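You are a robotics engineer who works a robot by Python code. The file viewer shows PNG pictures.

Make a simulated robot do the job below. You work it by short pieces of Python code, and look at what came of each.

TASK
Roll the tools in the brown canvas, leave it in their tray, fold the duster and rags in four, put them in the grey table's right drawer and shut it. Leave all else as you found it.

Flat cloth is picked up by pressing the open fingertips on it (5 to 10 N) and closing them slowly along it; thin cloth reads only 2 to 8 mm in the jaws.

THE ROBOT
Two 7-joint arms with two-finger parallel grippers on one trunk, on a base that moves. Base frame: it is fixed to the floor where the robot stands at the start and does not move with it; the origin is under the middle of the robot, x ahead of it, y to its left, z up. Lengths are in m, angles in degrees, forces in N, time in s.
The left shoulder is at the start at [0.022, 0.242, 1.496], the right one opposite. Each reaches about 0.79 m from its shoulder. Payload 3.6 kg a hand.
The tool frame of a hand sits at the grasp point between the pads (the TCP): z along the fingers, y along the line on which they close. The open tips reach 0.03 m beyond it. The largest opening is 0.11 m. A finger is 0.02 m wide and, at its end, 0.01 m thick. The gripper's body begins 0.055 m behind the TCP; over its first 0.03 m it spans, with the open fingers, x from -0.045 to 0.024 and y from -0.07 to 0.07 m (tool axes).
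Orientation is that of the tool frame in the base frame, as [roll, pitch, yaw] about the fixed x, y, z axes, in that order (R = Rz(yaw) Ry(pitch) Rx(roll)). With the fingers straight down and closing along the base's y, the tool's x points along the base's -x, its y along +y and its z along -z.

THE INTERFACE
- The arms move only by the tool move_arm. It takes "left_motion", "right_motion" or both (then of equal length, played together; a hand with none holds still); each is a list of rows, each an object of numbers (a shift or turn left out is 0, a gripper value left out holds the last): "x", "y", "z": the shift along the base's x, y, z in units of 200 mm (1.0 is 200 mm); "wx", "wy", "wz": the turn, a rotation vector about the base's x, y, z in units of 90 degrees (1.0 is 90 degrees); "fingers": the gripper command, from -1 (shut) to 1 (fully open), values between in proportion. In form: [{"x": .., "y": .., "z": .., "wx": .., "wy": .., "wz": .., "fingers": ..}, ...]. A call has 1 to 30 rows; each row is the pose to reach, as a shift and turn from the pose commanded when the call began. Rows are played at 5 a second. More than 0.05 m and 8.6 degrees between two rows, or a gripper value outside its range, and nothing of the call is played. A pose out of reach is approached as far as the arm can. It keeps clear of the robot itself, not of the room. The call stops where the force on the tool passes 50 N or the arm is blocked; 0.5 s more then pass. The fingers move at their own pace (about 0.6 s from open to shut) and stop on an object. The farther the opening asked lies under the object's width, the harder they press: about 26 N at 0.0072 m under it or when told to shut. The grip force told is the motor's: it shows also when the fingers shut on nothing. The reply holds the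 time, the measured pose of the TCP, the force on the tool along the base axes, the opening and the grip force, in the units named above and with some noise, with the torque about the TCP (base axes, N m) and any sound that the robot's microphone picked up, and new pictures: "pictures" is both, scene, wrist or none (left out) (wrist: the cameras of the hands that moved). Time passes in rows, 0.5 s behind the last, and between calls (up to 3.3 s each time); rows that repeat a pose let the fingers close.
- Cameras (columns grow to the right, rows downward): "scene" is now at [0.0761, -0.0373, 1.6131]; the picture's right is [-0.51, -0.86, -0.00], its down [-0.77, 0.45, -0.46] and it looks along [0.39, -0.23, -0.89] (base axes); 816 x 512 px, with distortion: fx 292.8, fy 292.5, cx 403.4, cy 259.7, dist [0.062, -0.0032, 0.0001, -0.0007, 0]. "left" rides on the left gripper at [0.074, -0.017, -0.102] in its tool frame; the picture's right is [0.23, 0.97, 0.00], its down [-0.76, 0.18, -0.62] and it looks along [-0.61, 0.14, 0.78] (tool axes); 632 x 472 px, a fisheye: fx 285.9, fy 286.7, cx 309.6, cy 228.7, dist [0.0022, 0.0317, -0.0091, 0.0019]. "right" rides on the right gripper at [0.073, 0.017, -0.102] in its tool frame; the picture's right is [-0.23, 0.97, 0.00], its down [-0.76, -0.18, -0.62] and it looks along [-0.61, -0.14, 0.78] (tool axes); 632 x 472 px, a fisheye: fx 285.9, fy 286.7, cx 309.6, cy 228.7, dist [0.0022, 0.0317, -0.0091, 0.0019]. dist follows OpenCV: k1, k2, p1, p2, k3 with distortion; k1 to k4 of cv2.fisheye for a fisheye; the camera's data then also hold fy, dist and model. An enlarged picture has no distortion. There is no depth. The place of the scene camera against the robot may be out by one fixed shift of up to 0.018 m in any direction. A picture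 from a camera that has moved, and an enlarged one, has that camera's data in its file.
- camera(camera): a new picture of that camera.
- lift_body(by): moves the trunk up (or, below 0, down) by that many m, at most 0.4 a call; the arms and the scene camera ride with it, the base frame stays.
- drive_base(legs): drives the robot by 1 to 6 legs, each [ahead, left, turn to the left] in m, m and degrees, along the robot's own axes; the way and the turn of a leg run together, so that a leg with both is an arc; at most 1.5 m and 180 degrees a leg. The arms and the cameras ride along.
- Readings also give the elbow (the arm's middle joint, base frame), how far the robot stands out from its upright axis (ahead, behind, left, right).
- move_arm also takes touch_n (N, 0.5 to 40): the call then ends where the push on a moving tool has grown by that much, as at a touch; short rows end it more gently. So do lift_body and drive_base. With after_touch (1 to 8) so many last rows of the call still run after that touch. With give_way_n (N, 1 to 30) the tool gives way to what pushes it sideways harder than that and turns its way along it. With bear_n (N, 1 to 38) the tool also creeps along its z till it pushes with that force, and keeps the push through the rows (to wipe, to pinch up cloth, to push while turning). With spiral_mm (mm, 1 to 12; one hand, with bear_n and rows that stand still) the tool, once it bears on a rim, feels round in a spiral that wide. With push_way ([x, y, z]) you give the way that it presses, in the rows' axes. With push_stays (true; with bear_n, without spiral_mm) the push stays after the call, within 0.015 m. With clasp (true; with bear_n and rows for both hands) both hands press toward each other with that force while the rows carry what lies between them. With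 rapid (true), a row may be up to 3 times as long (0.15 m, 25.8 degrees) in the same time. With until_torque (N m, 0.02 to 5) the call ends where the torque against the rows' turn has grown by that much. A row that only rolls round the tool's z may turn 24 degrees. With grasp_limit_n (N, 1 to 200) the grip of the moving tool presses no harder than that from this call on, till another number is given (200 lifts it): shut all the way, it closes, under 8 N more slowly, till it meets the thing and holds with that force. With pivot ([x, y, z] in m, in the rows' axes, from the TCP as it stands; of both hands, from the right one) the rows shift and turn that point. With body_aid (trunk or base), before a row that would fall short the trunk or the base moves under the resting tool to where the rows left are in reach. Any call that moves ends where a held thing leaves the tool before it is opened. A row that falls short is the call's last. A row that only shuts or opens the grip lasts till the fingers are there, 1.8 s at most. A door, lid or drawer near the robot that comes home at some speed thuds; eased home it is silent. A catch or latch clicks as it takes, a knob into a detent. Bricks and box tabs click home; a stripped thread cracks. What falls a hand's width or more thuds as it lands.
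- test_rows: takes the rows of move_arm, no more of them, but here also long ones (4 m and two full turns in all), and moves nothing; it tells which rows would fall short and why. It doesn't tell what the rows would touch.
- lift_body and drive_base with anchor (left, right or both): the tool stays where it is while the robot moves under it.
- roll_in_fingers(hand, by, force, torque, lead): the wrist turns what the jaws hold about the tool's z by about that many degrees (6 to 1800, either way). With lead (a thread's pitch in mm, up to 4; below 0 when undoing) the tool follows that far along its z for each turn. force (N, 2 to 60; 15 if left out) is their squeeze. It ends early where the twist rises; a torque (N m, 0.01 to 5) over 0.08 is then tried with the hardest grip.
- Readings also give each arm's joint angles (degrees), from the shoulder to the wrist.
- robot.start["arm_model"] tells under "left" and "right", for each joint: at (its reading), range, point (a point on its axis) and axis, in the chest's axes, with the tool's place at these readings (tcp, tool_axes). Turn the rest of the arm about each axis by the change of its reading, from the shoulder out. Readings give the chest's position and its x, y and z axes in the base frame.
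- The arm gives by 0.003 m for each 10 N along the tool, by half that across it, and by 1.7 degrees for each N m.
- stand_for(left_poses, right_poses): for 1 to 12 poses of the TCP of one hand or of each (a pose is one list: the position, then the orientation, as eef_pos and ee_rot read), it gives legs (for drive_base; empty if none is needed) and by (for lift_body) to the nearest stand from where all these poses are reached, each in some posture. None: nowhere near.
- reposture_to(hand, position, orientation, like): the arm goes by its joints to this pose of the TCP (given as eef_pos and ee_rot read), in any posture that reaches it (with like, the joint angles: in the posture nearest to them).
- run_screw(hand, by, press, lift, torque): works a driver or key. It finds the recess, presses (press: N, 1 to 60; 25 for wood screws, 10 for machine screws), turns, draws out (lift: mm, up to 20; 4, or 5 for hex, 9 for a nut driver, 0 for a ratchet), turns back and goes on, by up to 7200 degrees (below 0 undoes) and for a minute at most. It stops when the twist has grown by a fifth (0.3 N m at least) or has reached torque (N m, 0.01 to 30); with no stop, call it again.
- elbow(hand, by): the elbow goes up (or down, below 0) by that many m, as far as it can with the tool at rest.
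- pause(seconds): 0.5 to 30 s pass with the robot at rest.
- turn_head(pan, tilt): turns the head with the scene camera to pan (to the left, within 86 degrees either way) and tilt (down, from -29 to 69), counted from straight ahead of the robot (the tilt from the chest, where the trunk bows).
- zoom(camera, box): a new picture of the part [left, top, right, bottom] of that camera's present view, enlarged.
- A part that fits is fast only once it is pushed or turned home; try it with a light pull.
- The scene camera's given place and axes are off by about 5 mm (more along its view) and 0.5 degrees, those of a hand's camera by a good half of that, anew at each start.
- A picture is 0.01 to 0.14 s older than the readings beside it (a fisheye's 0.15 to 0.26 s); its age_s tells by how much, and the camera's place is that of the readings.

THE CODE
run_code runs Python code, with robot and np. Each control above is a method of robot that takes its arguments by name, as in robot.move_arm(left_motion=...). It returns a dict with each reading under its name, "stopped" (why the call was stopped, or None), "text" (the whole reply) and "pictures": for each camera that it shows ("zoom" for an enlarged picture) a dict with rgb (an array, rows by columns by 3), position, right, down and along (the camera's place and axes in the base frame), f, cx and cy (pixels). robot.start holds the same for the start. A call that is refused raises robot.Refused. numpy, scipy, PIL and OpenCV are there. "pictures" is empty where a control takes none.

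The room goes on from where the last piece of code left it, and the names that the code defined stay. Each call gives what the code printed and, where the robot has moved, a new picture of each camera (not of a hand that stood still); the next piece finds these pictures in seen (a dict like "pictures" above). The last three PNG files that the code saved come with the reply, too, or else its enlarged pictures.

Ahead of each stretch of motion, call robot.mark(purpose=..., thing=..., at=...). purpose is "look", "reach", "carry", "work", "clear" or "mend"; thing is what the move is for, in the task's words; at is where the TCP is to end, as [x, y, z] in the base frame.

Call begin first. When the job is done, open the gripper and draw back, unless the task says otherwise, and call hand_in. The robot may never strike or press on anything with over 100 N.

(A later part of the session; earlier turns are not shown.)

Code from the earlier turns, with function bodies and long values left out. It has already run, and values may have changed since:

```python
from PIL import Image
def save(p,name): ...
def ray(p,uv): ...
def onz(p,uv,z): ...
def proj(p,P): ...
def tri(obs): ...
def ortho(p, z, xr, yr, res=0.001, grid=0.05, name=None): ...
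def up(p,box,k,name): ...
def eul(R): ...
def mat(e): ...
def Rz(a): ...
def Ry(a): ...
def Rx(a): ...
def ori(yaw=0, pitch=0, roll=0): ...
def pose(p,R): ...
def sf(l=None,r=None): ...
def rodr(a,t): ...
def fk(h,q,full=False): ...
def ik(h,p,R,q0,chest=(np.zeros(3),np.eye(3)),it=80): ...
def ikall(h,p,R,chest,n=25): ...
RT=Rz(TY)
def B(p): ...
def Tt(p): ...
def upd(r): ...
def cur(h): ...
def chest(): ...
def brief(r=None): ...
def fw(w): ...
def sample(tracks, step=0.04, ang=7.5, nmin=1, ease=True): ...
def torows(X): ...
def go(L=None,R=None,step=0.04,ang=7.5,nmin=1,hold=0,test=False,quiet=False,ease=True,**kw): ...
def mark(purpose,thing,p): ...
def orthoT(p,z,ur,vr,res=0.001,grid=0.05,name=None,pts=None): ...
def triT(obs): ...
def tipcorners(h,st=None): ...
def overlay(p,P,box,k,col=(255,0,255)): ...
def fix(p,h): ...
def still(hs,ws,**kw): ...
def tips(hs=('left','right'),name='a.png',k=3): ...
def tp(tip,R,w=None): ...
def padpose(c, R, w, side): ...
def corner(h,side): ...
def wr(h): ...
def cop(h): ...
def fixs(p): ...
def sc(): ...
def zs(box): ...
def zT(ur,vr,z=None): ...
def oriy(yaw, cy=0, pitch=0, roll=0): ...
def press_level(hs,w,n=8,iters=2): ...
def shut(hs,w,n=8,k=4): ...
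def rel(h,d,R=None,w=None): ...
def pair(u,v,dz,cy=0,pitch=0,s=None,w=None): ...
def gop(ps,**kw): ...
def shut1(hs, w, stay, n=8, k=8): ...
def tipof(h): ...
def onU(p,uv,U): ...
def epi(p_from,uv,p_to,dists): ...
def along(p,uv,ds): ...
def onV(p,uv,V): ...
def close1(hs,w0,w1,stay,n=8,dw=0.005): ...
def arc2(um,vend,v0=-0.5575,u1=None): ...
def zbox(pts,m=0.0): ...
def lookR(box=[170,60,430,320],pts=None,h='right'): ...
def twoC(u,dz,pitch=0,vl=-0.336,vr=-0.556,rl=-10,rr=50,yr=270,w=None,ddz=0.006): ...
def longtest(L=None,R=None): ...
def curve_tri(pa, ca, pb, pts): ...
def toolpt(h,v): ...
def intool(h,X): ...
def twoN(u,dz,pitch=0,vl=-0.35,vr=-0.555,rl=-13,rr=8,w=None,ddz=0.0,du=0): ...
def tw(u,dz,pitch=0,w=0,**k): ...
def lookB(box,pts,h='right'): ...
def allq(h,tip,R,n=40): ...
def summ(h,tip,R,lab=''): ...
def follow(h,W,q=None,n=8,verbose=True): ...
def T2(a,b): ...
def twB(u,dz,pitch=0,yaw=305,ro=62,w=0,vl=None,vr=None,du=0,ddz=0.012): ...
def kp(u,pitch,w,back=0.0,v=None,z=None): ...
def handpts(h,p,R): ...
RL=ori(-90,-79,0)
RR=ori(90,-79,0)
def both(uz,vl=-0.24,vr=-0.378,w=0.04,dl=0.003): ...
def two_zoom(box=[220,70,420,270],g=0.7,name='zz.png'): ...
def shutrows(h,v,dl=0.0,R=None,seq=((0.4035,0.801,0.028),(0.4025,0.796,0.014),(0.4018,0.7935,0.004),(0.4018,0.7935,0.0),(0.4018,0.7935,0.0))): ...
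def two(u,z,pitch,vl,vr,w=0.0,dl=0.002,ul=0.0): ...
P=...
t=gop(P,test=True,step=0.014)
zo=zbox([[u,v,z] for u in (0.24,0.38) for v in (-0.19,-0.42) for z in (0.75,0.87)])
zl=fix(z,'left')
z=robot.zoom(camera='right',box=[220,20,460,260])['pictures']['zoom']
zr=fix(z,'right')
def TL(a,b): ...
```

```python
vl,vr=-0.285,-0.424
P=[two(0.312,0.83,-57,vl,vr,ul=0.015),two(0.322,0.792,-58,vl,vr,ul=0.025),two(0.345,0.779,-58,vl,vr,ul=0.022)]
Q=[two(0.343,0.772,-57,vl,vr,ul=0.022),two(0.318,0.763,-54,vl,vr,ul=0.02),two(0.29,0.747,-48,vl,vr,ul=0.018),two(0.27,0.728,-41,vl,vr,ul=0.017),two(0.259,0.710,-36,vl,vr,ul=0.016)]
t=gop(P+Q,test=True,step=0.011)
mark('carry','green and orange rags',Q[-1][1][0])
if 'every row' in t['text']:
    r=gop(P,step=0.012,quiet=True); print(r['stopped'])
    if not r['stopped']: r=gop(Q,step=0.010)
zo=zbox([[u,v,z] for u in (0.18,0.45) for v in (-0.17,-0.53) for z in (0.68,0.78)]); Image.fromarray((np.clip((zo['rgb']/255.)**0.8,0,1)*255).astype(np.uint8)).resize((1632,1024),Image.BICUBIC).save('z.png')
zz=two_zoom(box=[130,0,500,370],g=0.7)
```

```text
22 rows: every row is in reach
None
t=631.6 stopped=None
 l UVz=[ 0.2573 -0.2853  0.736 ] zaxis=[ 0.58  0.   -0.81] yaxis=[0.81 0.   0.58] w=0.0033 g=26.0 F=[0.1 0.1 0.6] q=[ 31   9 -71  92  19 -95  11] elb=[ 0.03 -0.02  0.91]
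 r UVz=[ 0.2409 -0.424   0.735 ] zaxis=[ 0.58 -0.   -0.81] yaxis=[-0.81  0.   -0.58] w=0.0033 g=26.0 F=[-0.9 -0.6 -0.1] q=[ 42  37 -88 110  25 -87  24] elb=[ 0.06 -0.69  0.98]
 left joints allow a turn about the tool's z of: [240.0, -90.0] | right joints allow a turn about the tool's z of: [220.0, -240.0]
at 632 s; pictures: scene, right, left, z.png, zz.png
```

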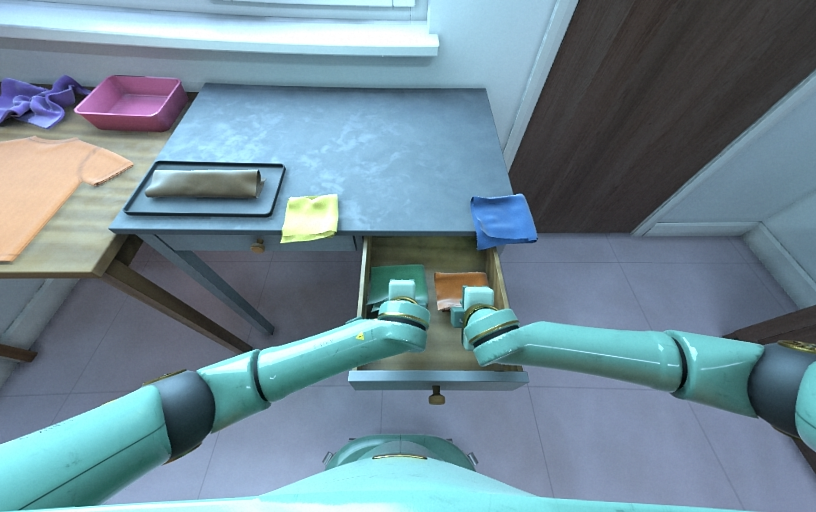

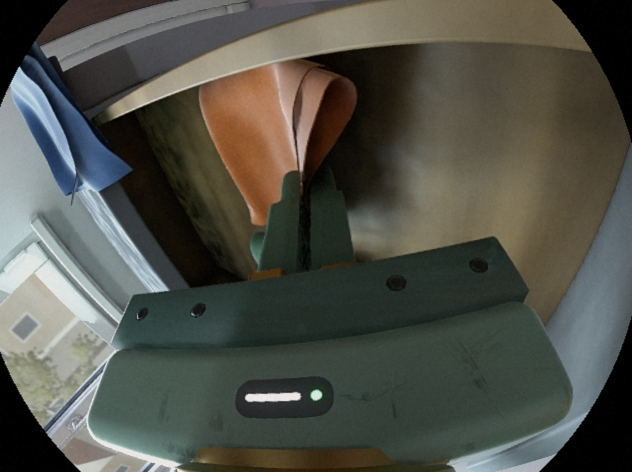

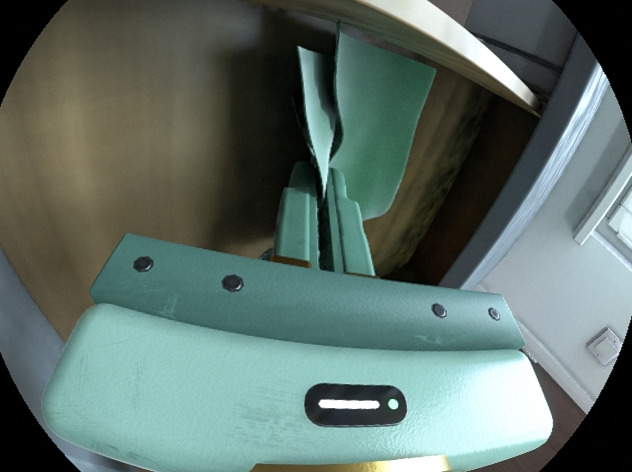

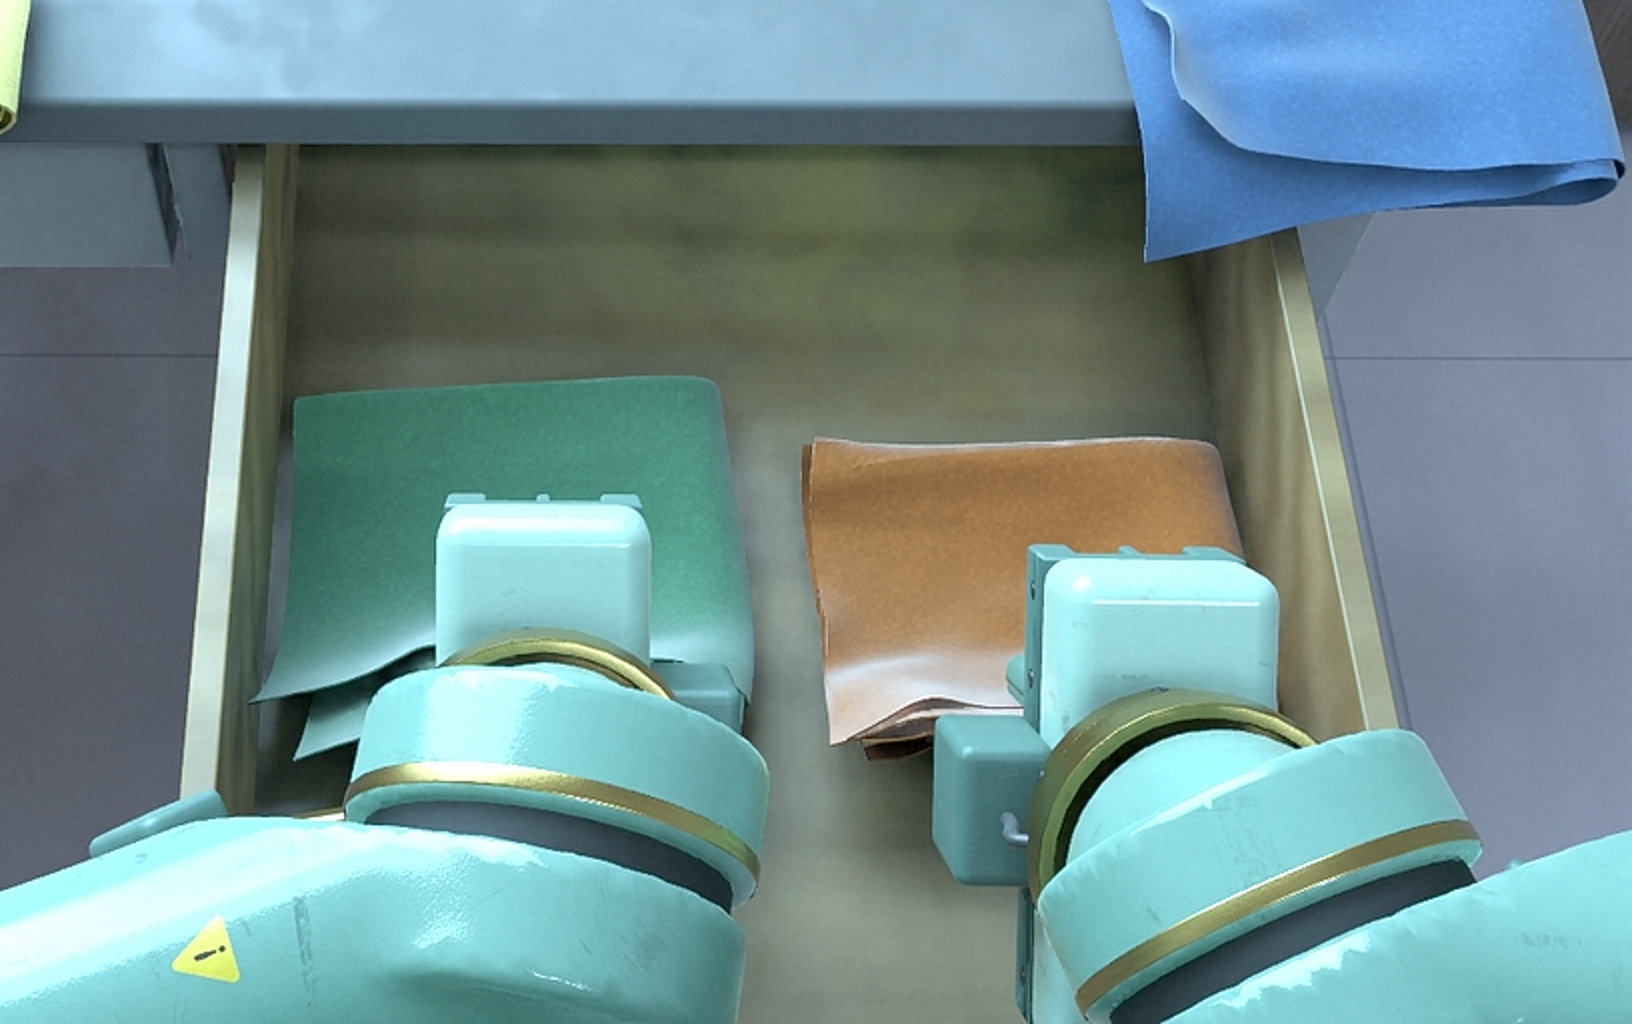

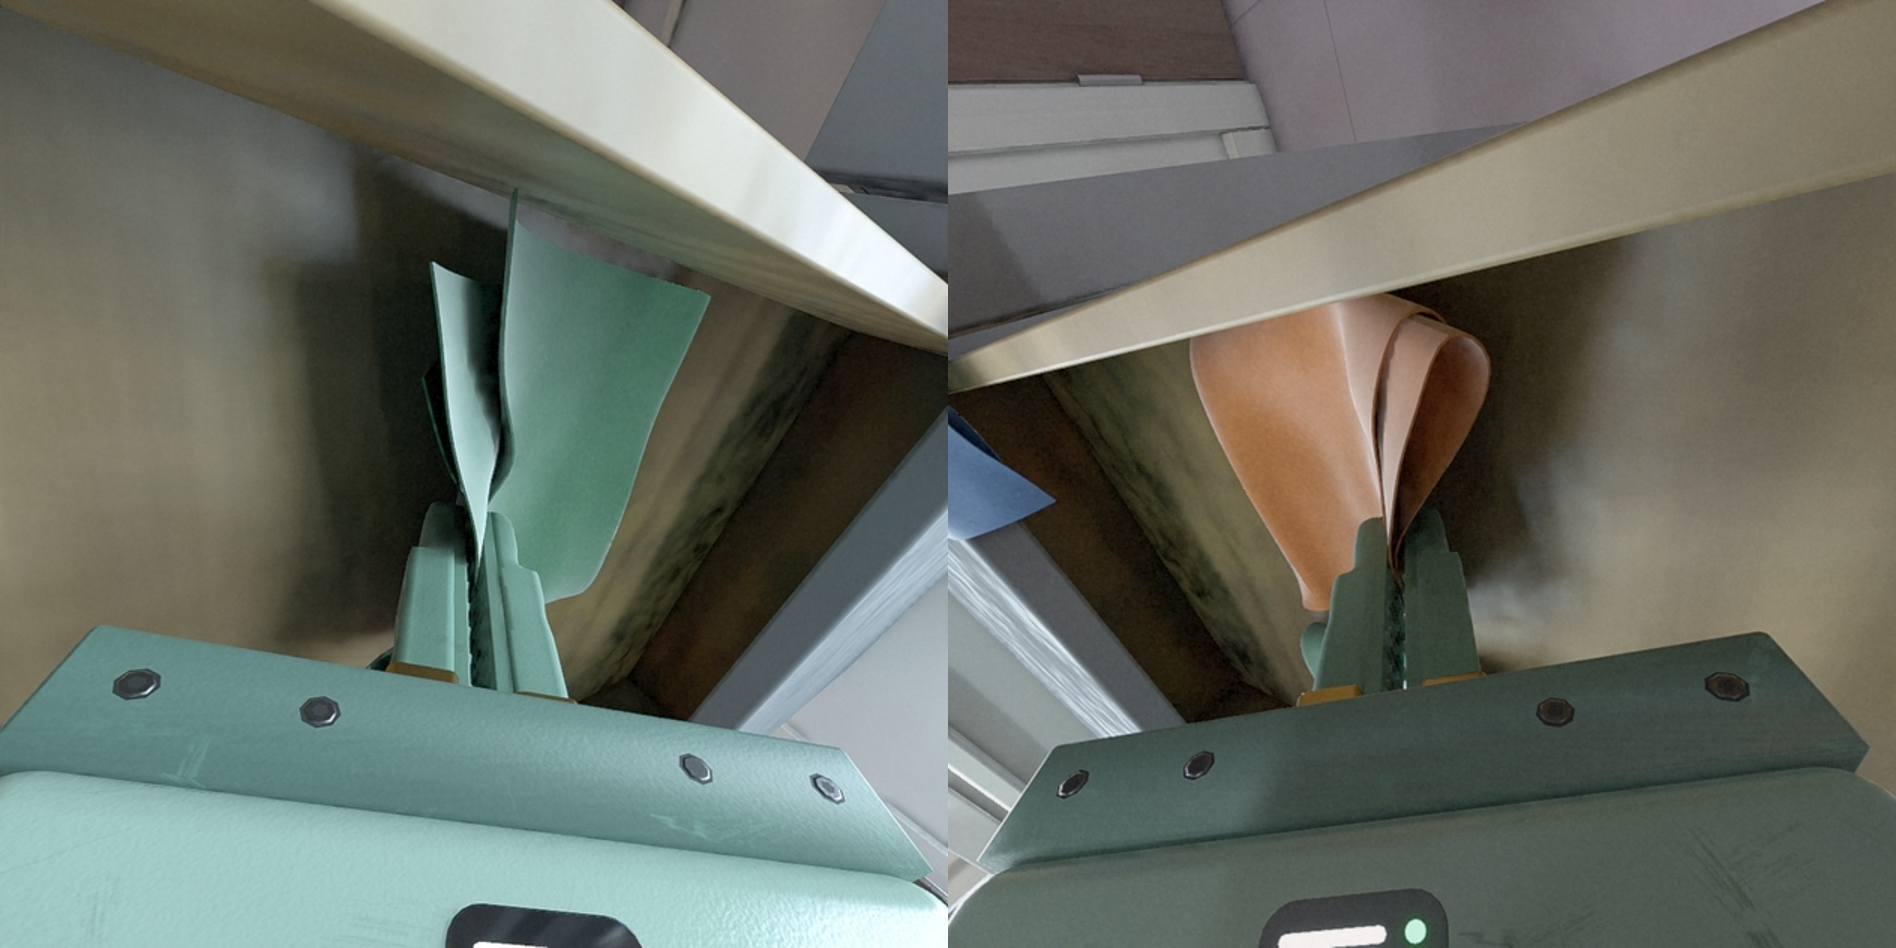

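```python
def back(h,s,w,dz=0.0,R=None):
    t=tipof(h); R0=cur(h)[1]; zt=(RT.T@R0)[:,2]
    return tp(t-s*zt+[0,0,dz],R0 if R is None else R,w)
PS=[(back('left',0,0.009,-0.003),back('right',0,0.009,-0.003)),(back('left',0.004,0.016,-0.003),back('right',0.004,0.016,-0.003)),(back('left',0.03,0.016,-0.005),back('right',0.028,0.016,-0.001)),(back('left',0.058,0.016,-0.005),back('right',0.052,0.016,0.002))]
mark('clear','green and orange rags',PS[-1][1][0])
r=gop(PS,nmin=7,ease=False,quiet=True); print(r['stopped'],r['left_ft_force'],r['right_ft_force'])
WL=[tp([0.25,-0.27,0.82],ori(-90,-46,0),0.025),tp([0.30,-0.15,0.845],ori(-90,-62,0),0.04),tp([0.325,-0.09,0.82],ori(-90,-74,0),0.04),tp([0.335,-0.08,0.80],ori(-90,-79,0),0.04)]
WR=[tp([0.25,-0.435,0.81],ori(90,-44,0),0.025),tp([0.295,-0.485,0.83],ori(90,-56,0),0.04),tp([0.325,-0.51,0.818],ori(90,-62,0),0.04),tp([0.338,-0.514,0.808],ori(90,-64,0),0.04)]
t=go(L=WL,R=WR,test=True,step=0.03)
if 'every row' in t['text'] and not r['stopped']:
    mark('reach','yellow duster and blue rag',WL[-1][0])
    r=go(L=WL,R=WR,step=0.03)
zo=zbox([[u,v,z] for u in (0.16,0.51) for v in (0.0,-0.6) for z in (0.68,0.81)]); Image.fromarray((np.clip((zo['rgb']/255.)**0.9,0,1)*255).astype(np.uint8)).resize((1632,1024),Image.BICUBIC).save('z.png')
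z=robot.zoom(camera='left',box=[190,30,430,270])['pictures']['zoom']; zl=fix(z,'left'); Image.fromarray((np.clip((z['rgb']/255.)**0.9,0,1)*255).astype(np.uint8)).resize((1264,1264),Image.BICUBIC).save('zl.png')
z=robot.zoom(camera='right',box=[190,30,430,270])['pictures']['zoom']; zr=fix(z,'right'); Image.fromarray((np.clip((z['rgb']/255.)**0.65,0,1)*255).astype(np.uint8)).resize((1264,1264),Image.BICUBIC).save('zr.png')
```

```text
None [-0.1, 0.5, 0.6] [-1.0, -0.4, 0.0]
11 rows: every row is in reach
t=636.2 stopped=None
 l UVz=[ 0.3047 -0.08    0.8048] zaxis=[ 0.98 -0.   -0.19] yaxis=[0.19 0.   0.98] w=0.0411 g=0.1 F=[-0.5 -0.3  1.2] q=[ 31  44 -79 104 -34 -76  41] elb=[0.   0.15 0.97]
 r UVz=[ 0.3114 -0.5144  0.8215] zaxis=[ 0.9  -0.   -0.44] yaxis=[-0.44  0.   -0.9 ] w=0.0385 g=0.1 F=[-1.4 -0.5 -0.2] q=[ 45  52 -88 114  -7 -76  33] elb=[ 0.04 -0.76  1.03]
 left joints allow a turn about the tool's z of: [260.0, -230.0] | right joints allow a turn about the tool's z of: [250.0, -250.0]
at 636 s; pictures: scene, right, left, z.png, zl.png, zr.png
```

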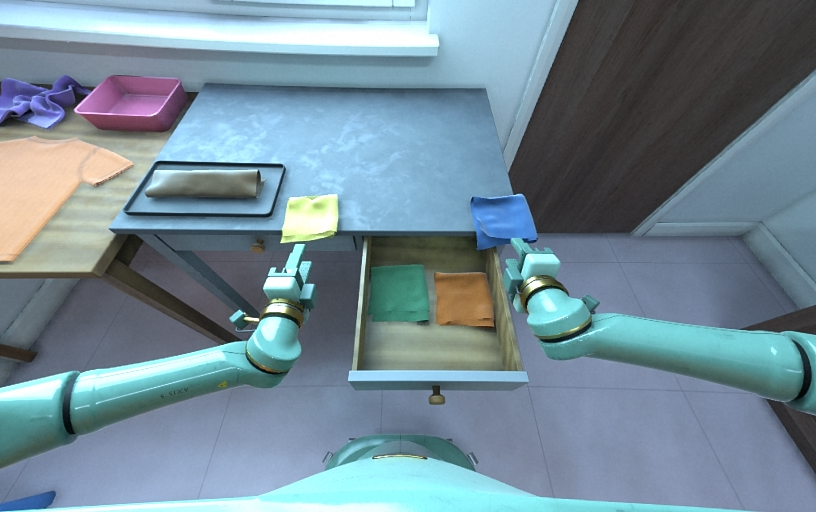

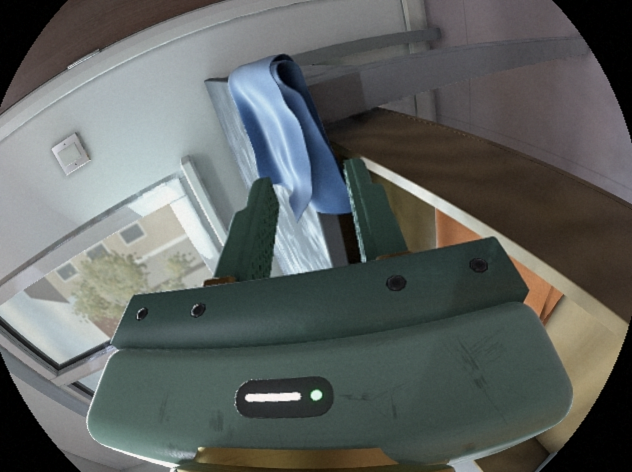

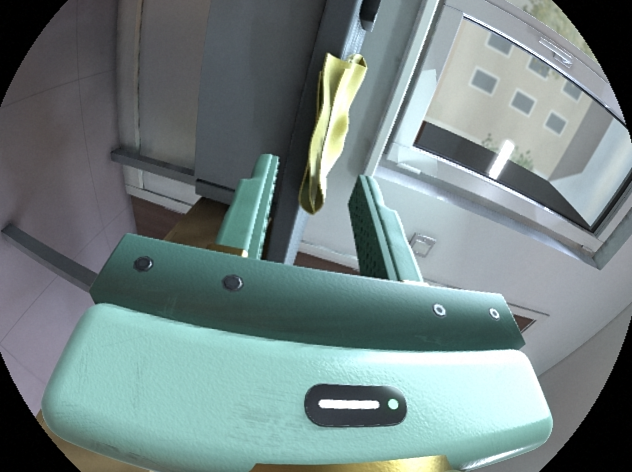

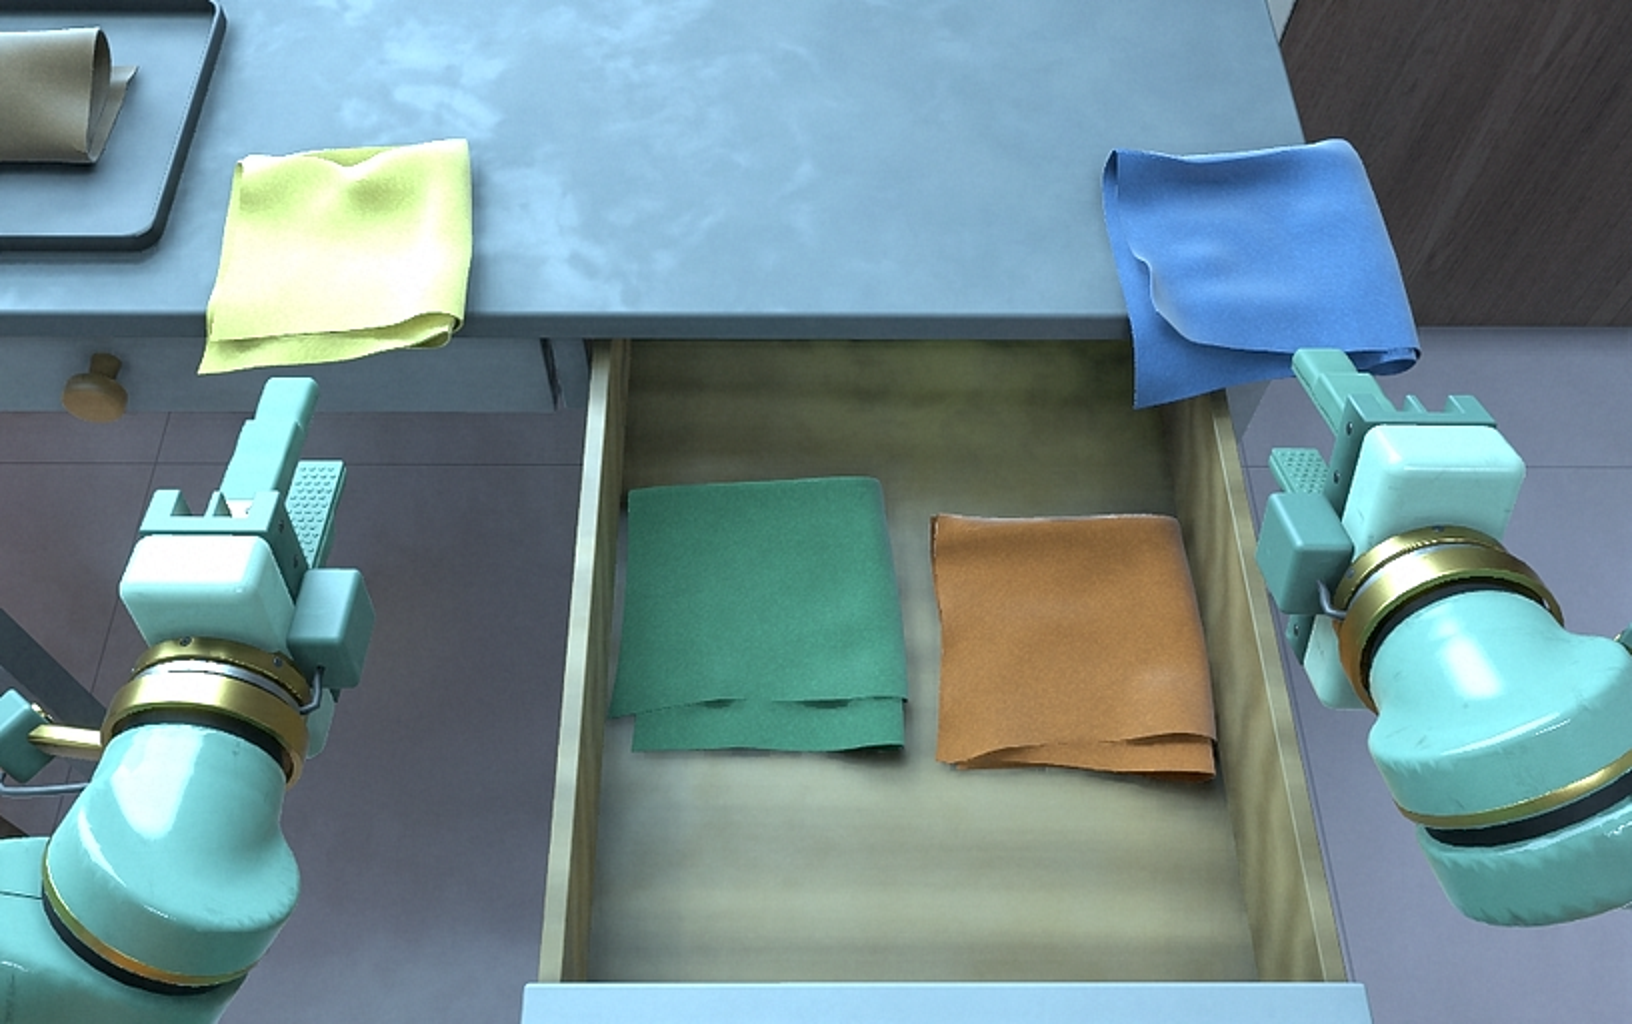

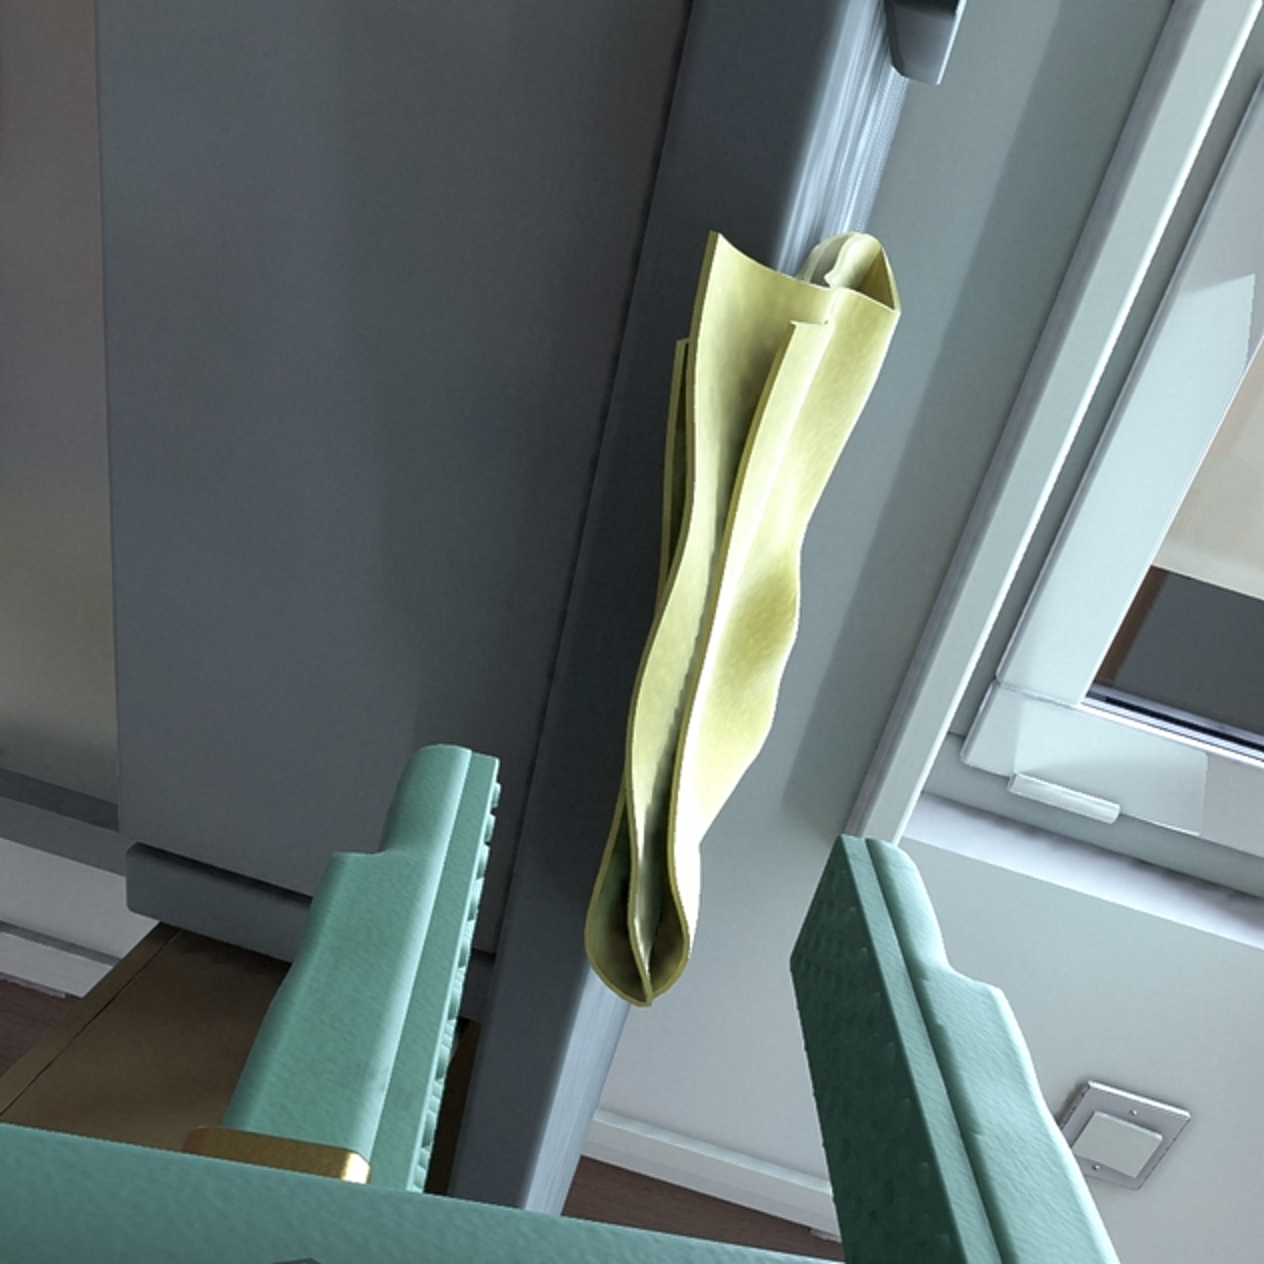

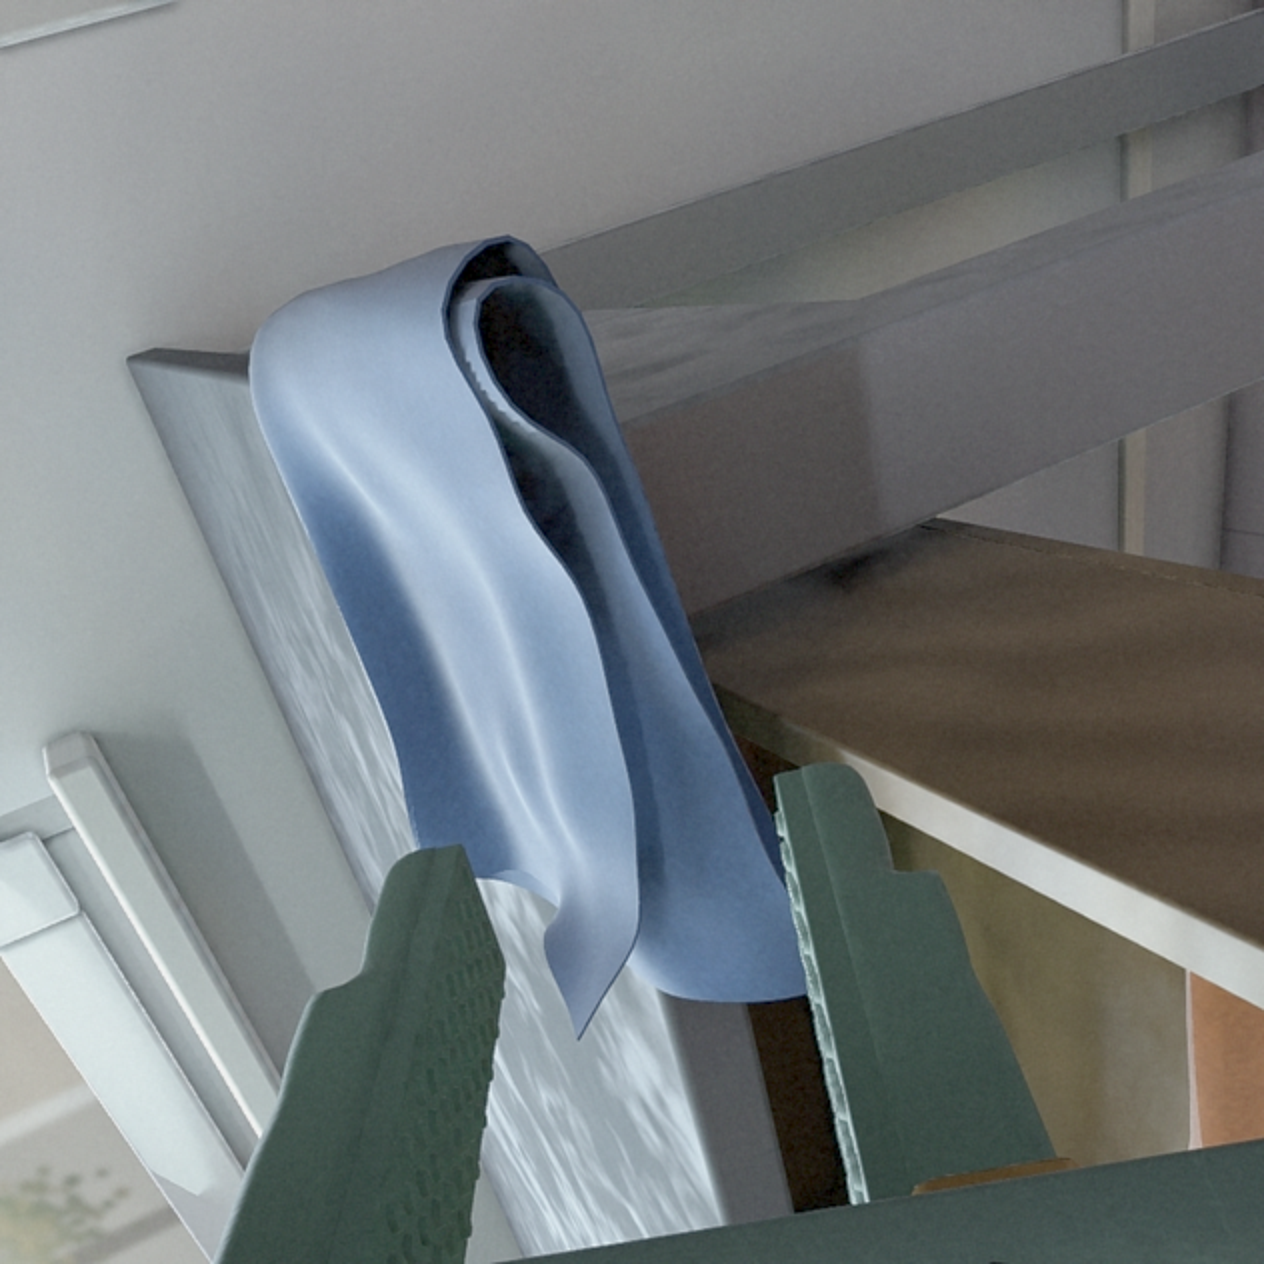

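```python
print('row near edges',np.round(Tt(onz(zo,np.array([(632,751),(904,748),(936,761),(1214,776),(628,491),(880,480),(935,515),(1178,518)])/2,0.688)),3).tolist())
zb=zbox([[u,v,z] for u in (0.35,0.43) for v in (-0.44,-0.59) for z in (0.76,0.81)]); Image.fromarray((np.clip((zb['rgb']/255.)**0.8,0,1)*255).astype(np.uint8)).resize((1632,1024),Image.BICUBIC).save('zb.png')
zy=zbox([[u,v,z] for u in (0.35,0.43) for v in (-0.01,-0.15) for z in (0.76,0.81)]); Image.fromarray((np.clip((zy['rgb']/255.)**1.8,0,1)*255).astype(np.uint8)).resize((1632,1024),Image.BICUBIC).save('zy.png')
```

```text
row near edges [[0.226, -0.217, 0.688], [0.228, -0.345, 0.688], [0.222, -0.359, 0.688], [0.215, -0.488, 0.688], [0.367, -0.207, 0.688], [0.374, -0.338, 0.688], [0.353, -0.366, 0.688], [0.352, -0.491, 0.688]]
at 636 s; pictures: zb.png, zy.png
```

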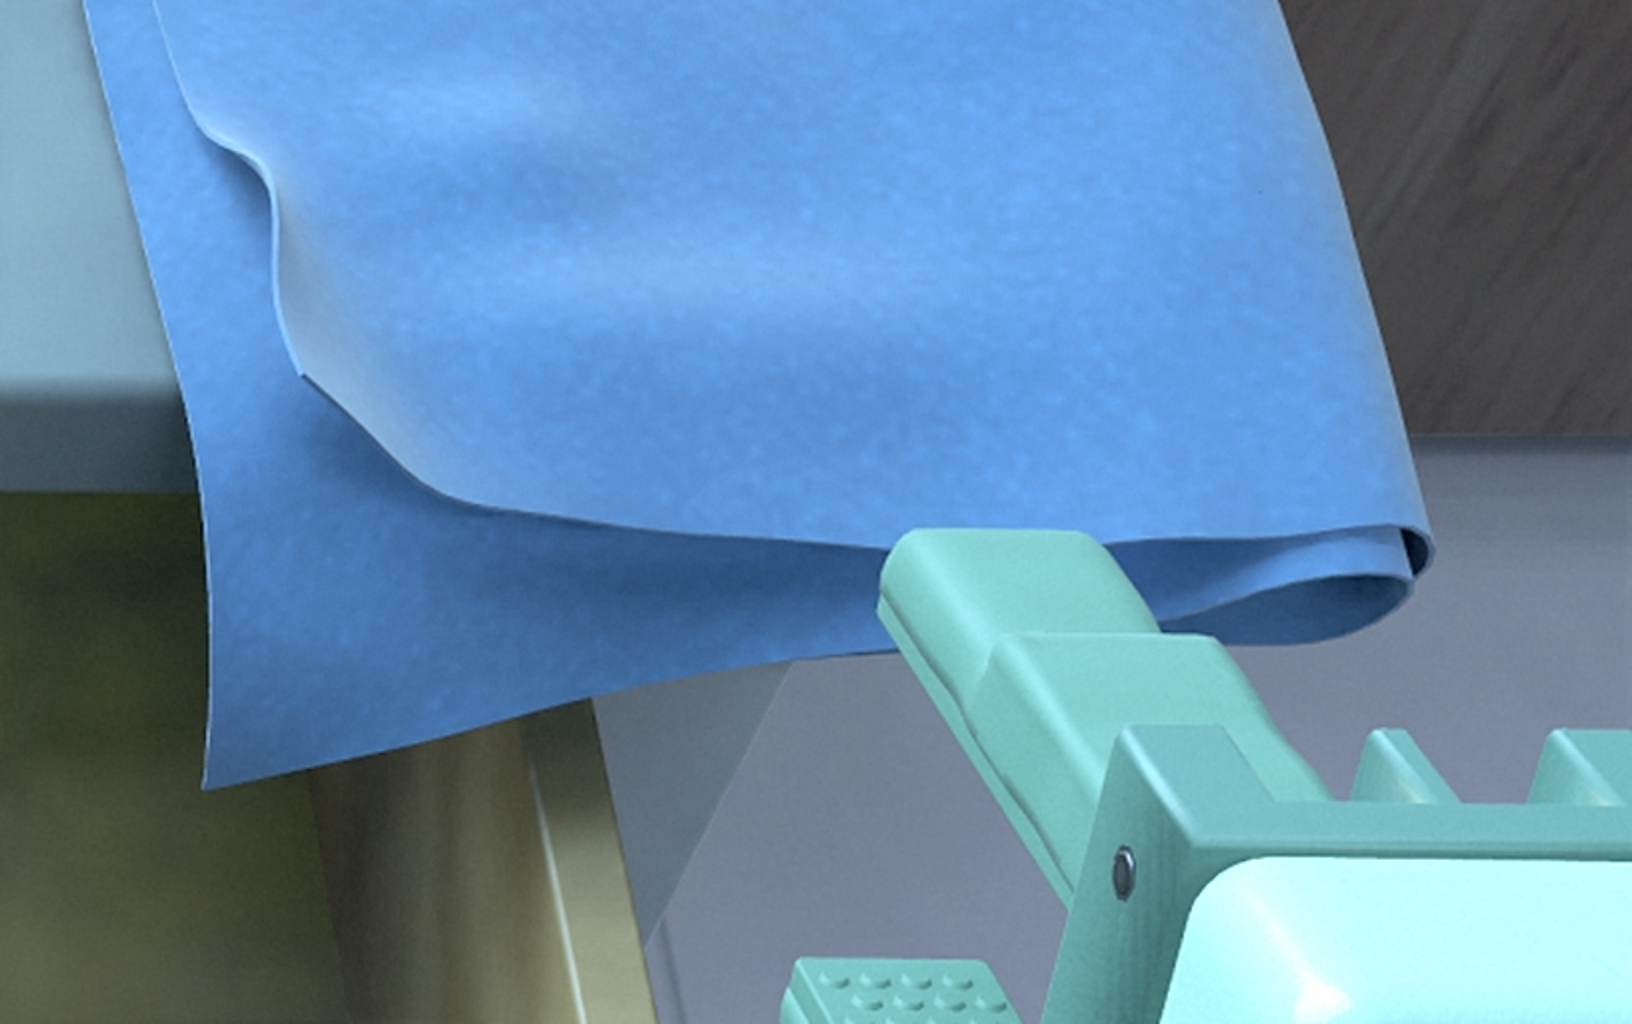

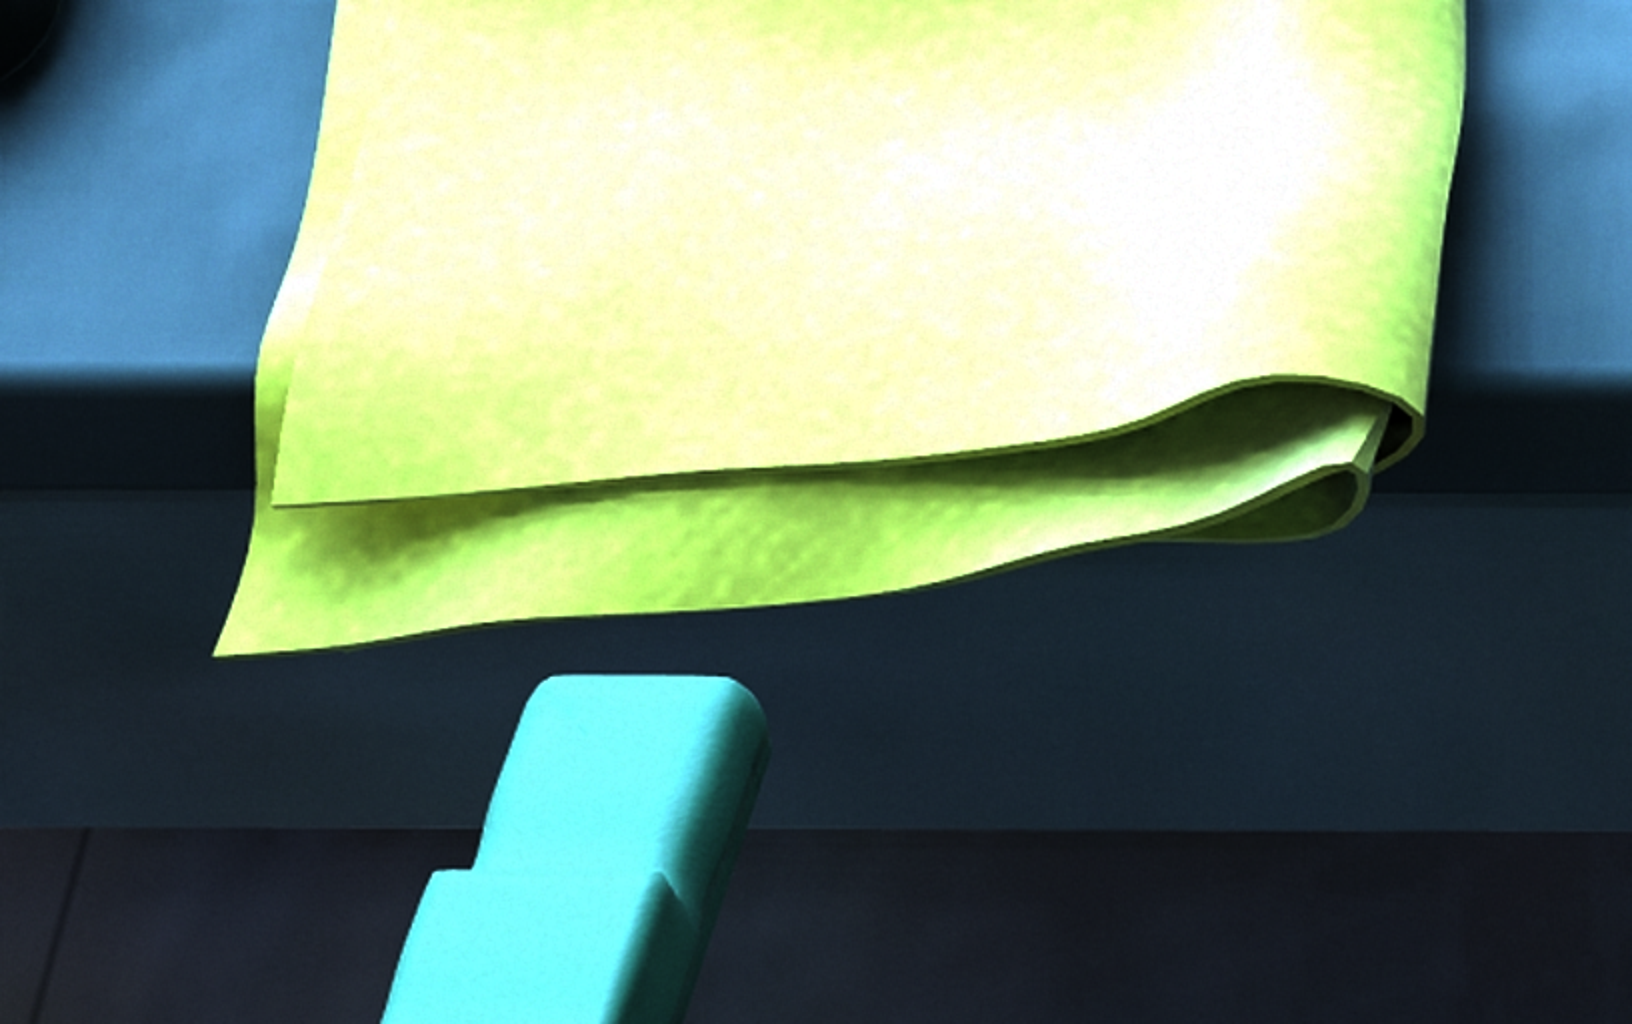

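```python
print('yellow inner'); curve_tri(zy,[(213,657),(480,626),(800,603),(1050,552),(1200,520),(1350,465)],zl,[(712,232),(693,400),(680,550),(650,640),(630,750),(635,880)])
print('yellow top'); curve_tri(zy,[(272,506),(700,473),(1100,435),(1280,378),(1420,420)],zl,[(792,322),(755,430),(722,560),(690,700),(672,840)])
print('blue top'); curve_tri(zb,[(302,375),(440,492),(620,525),(890,548),(1150,540),(1400,526)],zr,[(580,1040),(638,900),(625,760),(595,630),(540,535),(490,420)])
print('blue bottom'); curve_tri(zb,[(204,790),(590,698),(790,660),(900,652),(1230,645),(1320,643),(1410,595)],zr,[(775,815),(740,750),(700,660),(660,540),(620,420),(585,320)])
print('wall top outer',np.round(onV(zr,np.array([(790,735),(1000,830),(1260,940)])/2,-0.504),4).tolist())
print('wall via scene',np.round(Tt(onz(zb,np.array([(592,700),(655,1020),(525,730),(582,1020)])/2,0.753)),4).tolist())
curve_tri(zb,[(592,700),(655,1020)],zr,[(790,735),(880,775)])
```

```text
yellow inner
(712, 232) (array([ 0.3743, -0.0166,  0.7842]), [0.0, 0.0]) [232. 655.]
(693, 400) (array([ 0.3753, -0.0348,  0.7866]), [0.0001, 0.0001]) [406. 635.]
(680, 550) (array([ 0.3747, -0.0529,  0.7899]), [0.0001, 0.0001]) [571. 619.]
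(650, 640) (array([ 0.3769, -0.067 ,  0.7887]), [0.0001, 0.0001]) [717. 609.]
(630, 750) (array([ 0.3801, -0.086 ,  0.7894]), [0.0001, 0.0001]) [909. 581.]
(635, 880) (array([ 0.3809, -0.1088,  0.7958]), [0.0, 0.0]) [1118.  537.]
yellow top
(792, 322) (array([ 0.3843, -0.0238,  0.7961]), [0.0002, 0.0002]) [282. 505.]
(755, 430) (array([ 0.3867, -0.0377,  0.795 ]), [0.0001, 0.0001]) [428. 494.]
(722, 560) (array([ 0.3885, -0.0562,  0.7952]), [0.0, 0.0]) [614. 480.]
(690, 700) (array([ 0.3903, -0.079 ,  0.7962]), [0.0, 0.0]) [838. 460.]
(672, 840) (array([ 0.3907, -0.1045,  0.7997]), [0.0001, 0.0001]) [1082.  437.]
blue top
(580, 1040) (array([ 0.3782, -0.4667,  0.8118]), [0.0, 0.0]) [405. 462.]
(638, 900) (array([ 0.3886, -0.4814,  0.7912]), [0.0, 0.0]) [480. 499.]
(625, 760) (array([ 0.3867, -0.5079,  0.7878]), [0.0, 0.0]) [718. 533.]
(595, 630) (array([ 0.3846, -0.5303,  0.7882]), [0.0001, 0.0001]) [929. 547.]
(540, 535) (array([ 0.3812, -0.5466,  0.7939]), [0.0, 0.0]) [1102.  541.]
(490, 420) (array([ 0.3804, -0.5622,  0.7966]), [0.0002, 0.0002]) [1256.  534.]
blue bottom
(775, 815) (array([ 0.3774, -0.492 ,  0.7672]), [0.0, 0.0]) [537. 711.]
(740, 750) (array([ 0.3787, -0.5049,  0.7706]), [0.0002, 0.0002]) [658. 685.]
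(700, 660) (array([ 0.3793, -0.5217,  0.7745]), [0.0001, 0.0001]) [821. 658.]
(660, 540) (array([ 0.3791, -0.5405,  0.7769]), [0.0002, 0.0002]) [997. 650.]
(620, 420) (array([ 0.3776, -0.5574,  0.7797]), [0.0002, 0.0002]) [1163.  646.]
(585, 320) (array([ 0.3763, -0.5699,  0.7821]), [0.0002, 0.0002]) [1287.  644.]
wall top outer [[0.3787, -0.504, 0.7613], [0.3284, -0.504, 0.7594], [0.2888, -0.504, 0.7569]]
wall via scene [[0.3886, -0.5038, 0.753], [0.3457, -0.5037, 0.753], [0.3844, -0.4955, 0.753], [0.3457, -0.4956, 0.753]]
(790, 735) (array([ 0.3835, -0.5016,  0.7587]), [0.0, 0.0]) [594. 708.]
(880, 775) (array([ 0.3584, -0.5018,  0.7579]), [0.0001, 0.0001]) [631. 899.]
at 636 s; pictures: none, as the robot has not moved
```

```python
vl,vr=-0.074,-0.534
P0=[(tp([0.345,vl,0.80],RL,0.04),tp([0.344,vr,0.806],ori(90,-68,0),0.04))]
def both2(uz,lz): return [(tp([u,vl,l],RL,0.04),tp([u,vr,z],RR,0.04)) for (u,z),l in zip(uz,lz)]
P1=both2([(0.364,0.788),(0.4035,0.786)],[0.798,0.797])
P2=both2([(0.402,0.792),(0.398,0.798),(0.398,0.804),(0.4048,0.805)],[0.799,0.803,0.807,0.808])
P2=[(tp([0.404+0.0004*i,vl,l],RL,0.04),b) for i,((a,b),l) in enumerate(zip(P2,[0.80,0.803,0.806,0.808]))]
t=gop(P0+P1+P2,test=True,step=0.014)
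mark('reach','yellow duster and blue rag',P1[-1][1][0])
r=gop(P0+P1,step=0.012,quiet=True); print(r['stopped'],r['left_ft_force'],r['right_ft_force'])
if not r['stopped']: r=gop(P2,step=0.005,ease=False)
zz=two_zoom(g=0.8)
```

```text
10 rows: every row is in reach
None [-0.4, -0.4, 1.3] [-1.7, -0.4, -0.5]
t=640.0 stopped=None
 l UVz=[ 0.375  -0.0747  0.8139] zaxis=[ 0.98 -0.   -0.19] yaxis=[ 0.19 -0.    0.98] w=0.0411 g=0.1 F=[-0.5 -0.2  1.1] q=[ 39  41 -78  95 -30 -68  38] elb=[0.04 0.14 0.98]
 r UVz=[ 0.3753 -0.5342  0.811 ] zaxis=[ 0.98 -0.   -0.19] yaxis=[-0.19  0.   -0.98] w=0.0385 g=0.1 F=[-1.8 -0.5 -0.5] q=[ 46  46 -89  95 -29 -70  48] elb=[ 0.05 -0.73  1.01]
 left joints allow a turn about the tool's z of: [260.0, -250.0] | right joints allow a turn about the tool's z of: [290.0, -260.0]
at 640 s; pictures: scene, right, left, zz.png
```

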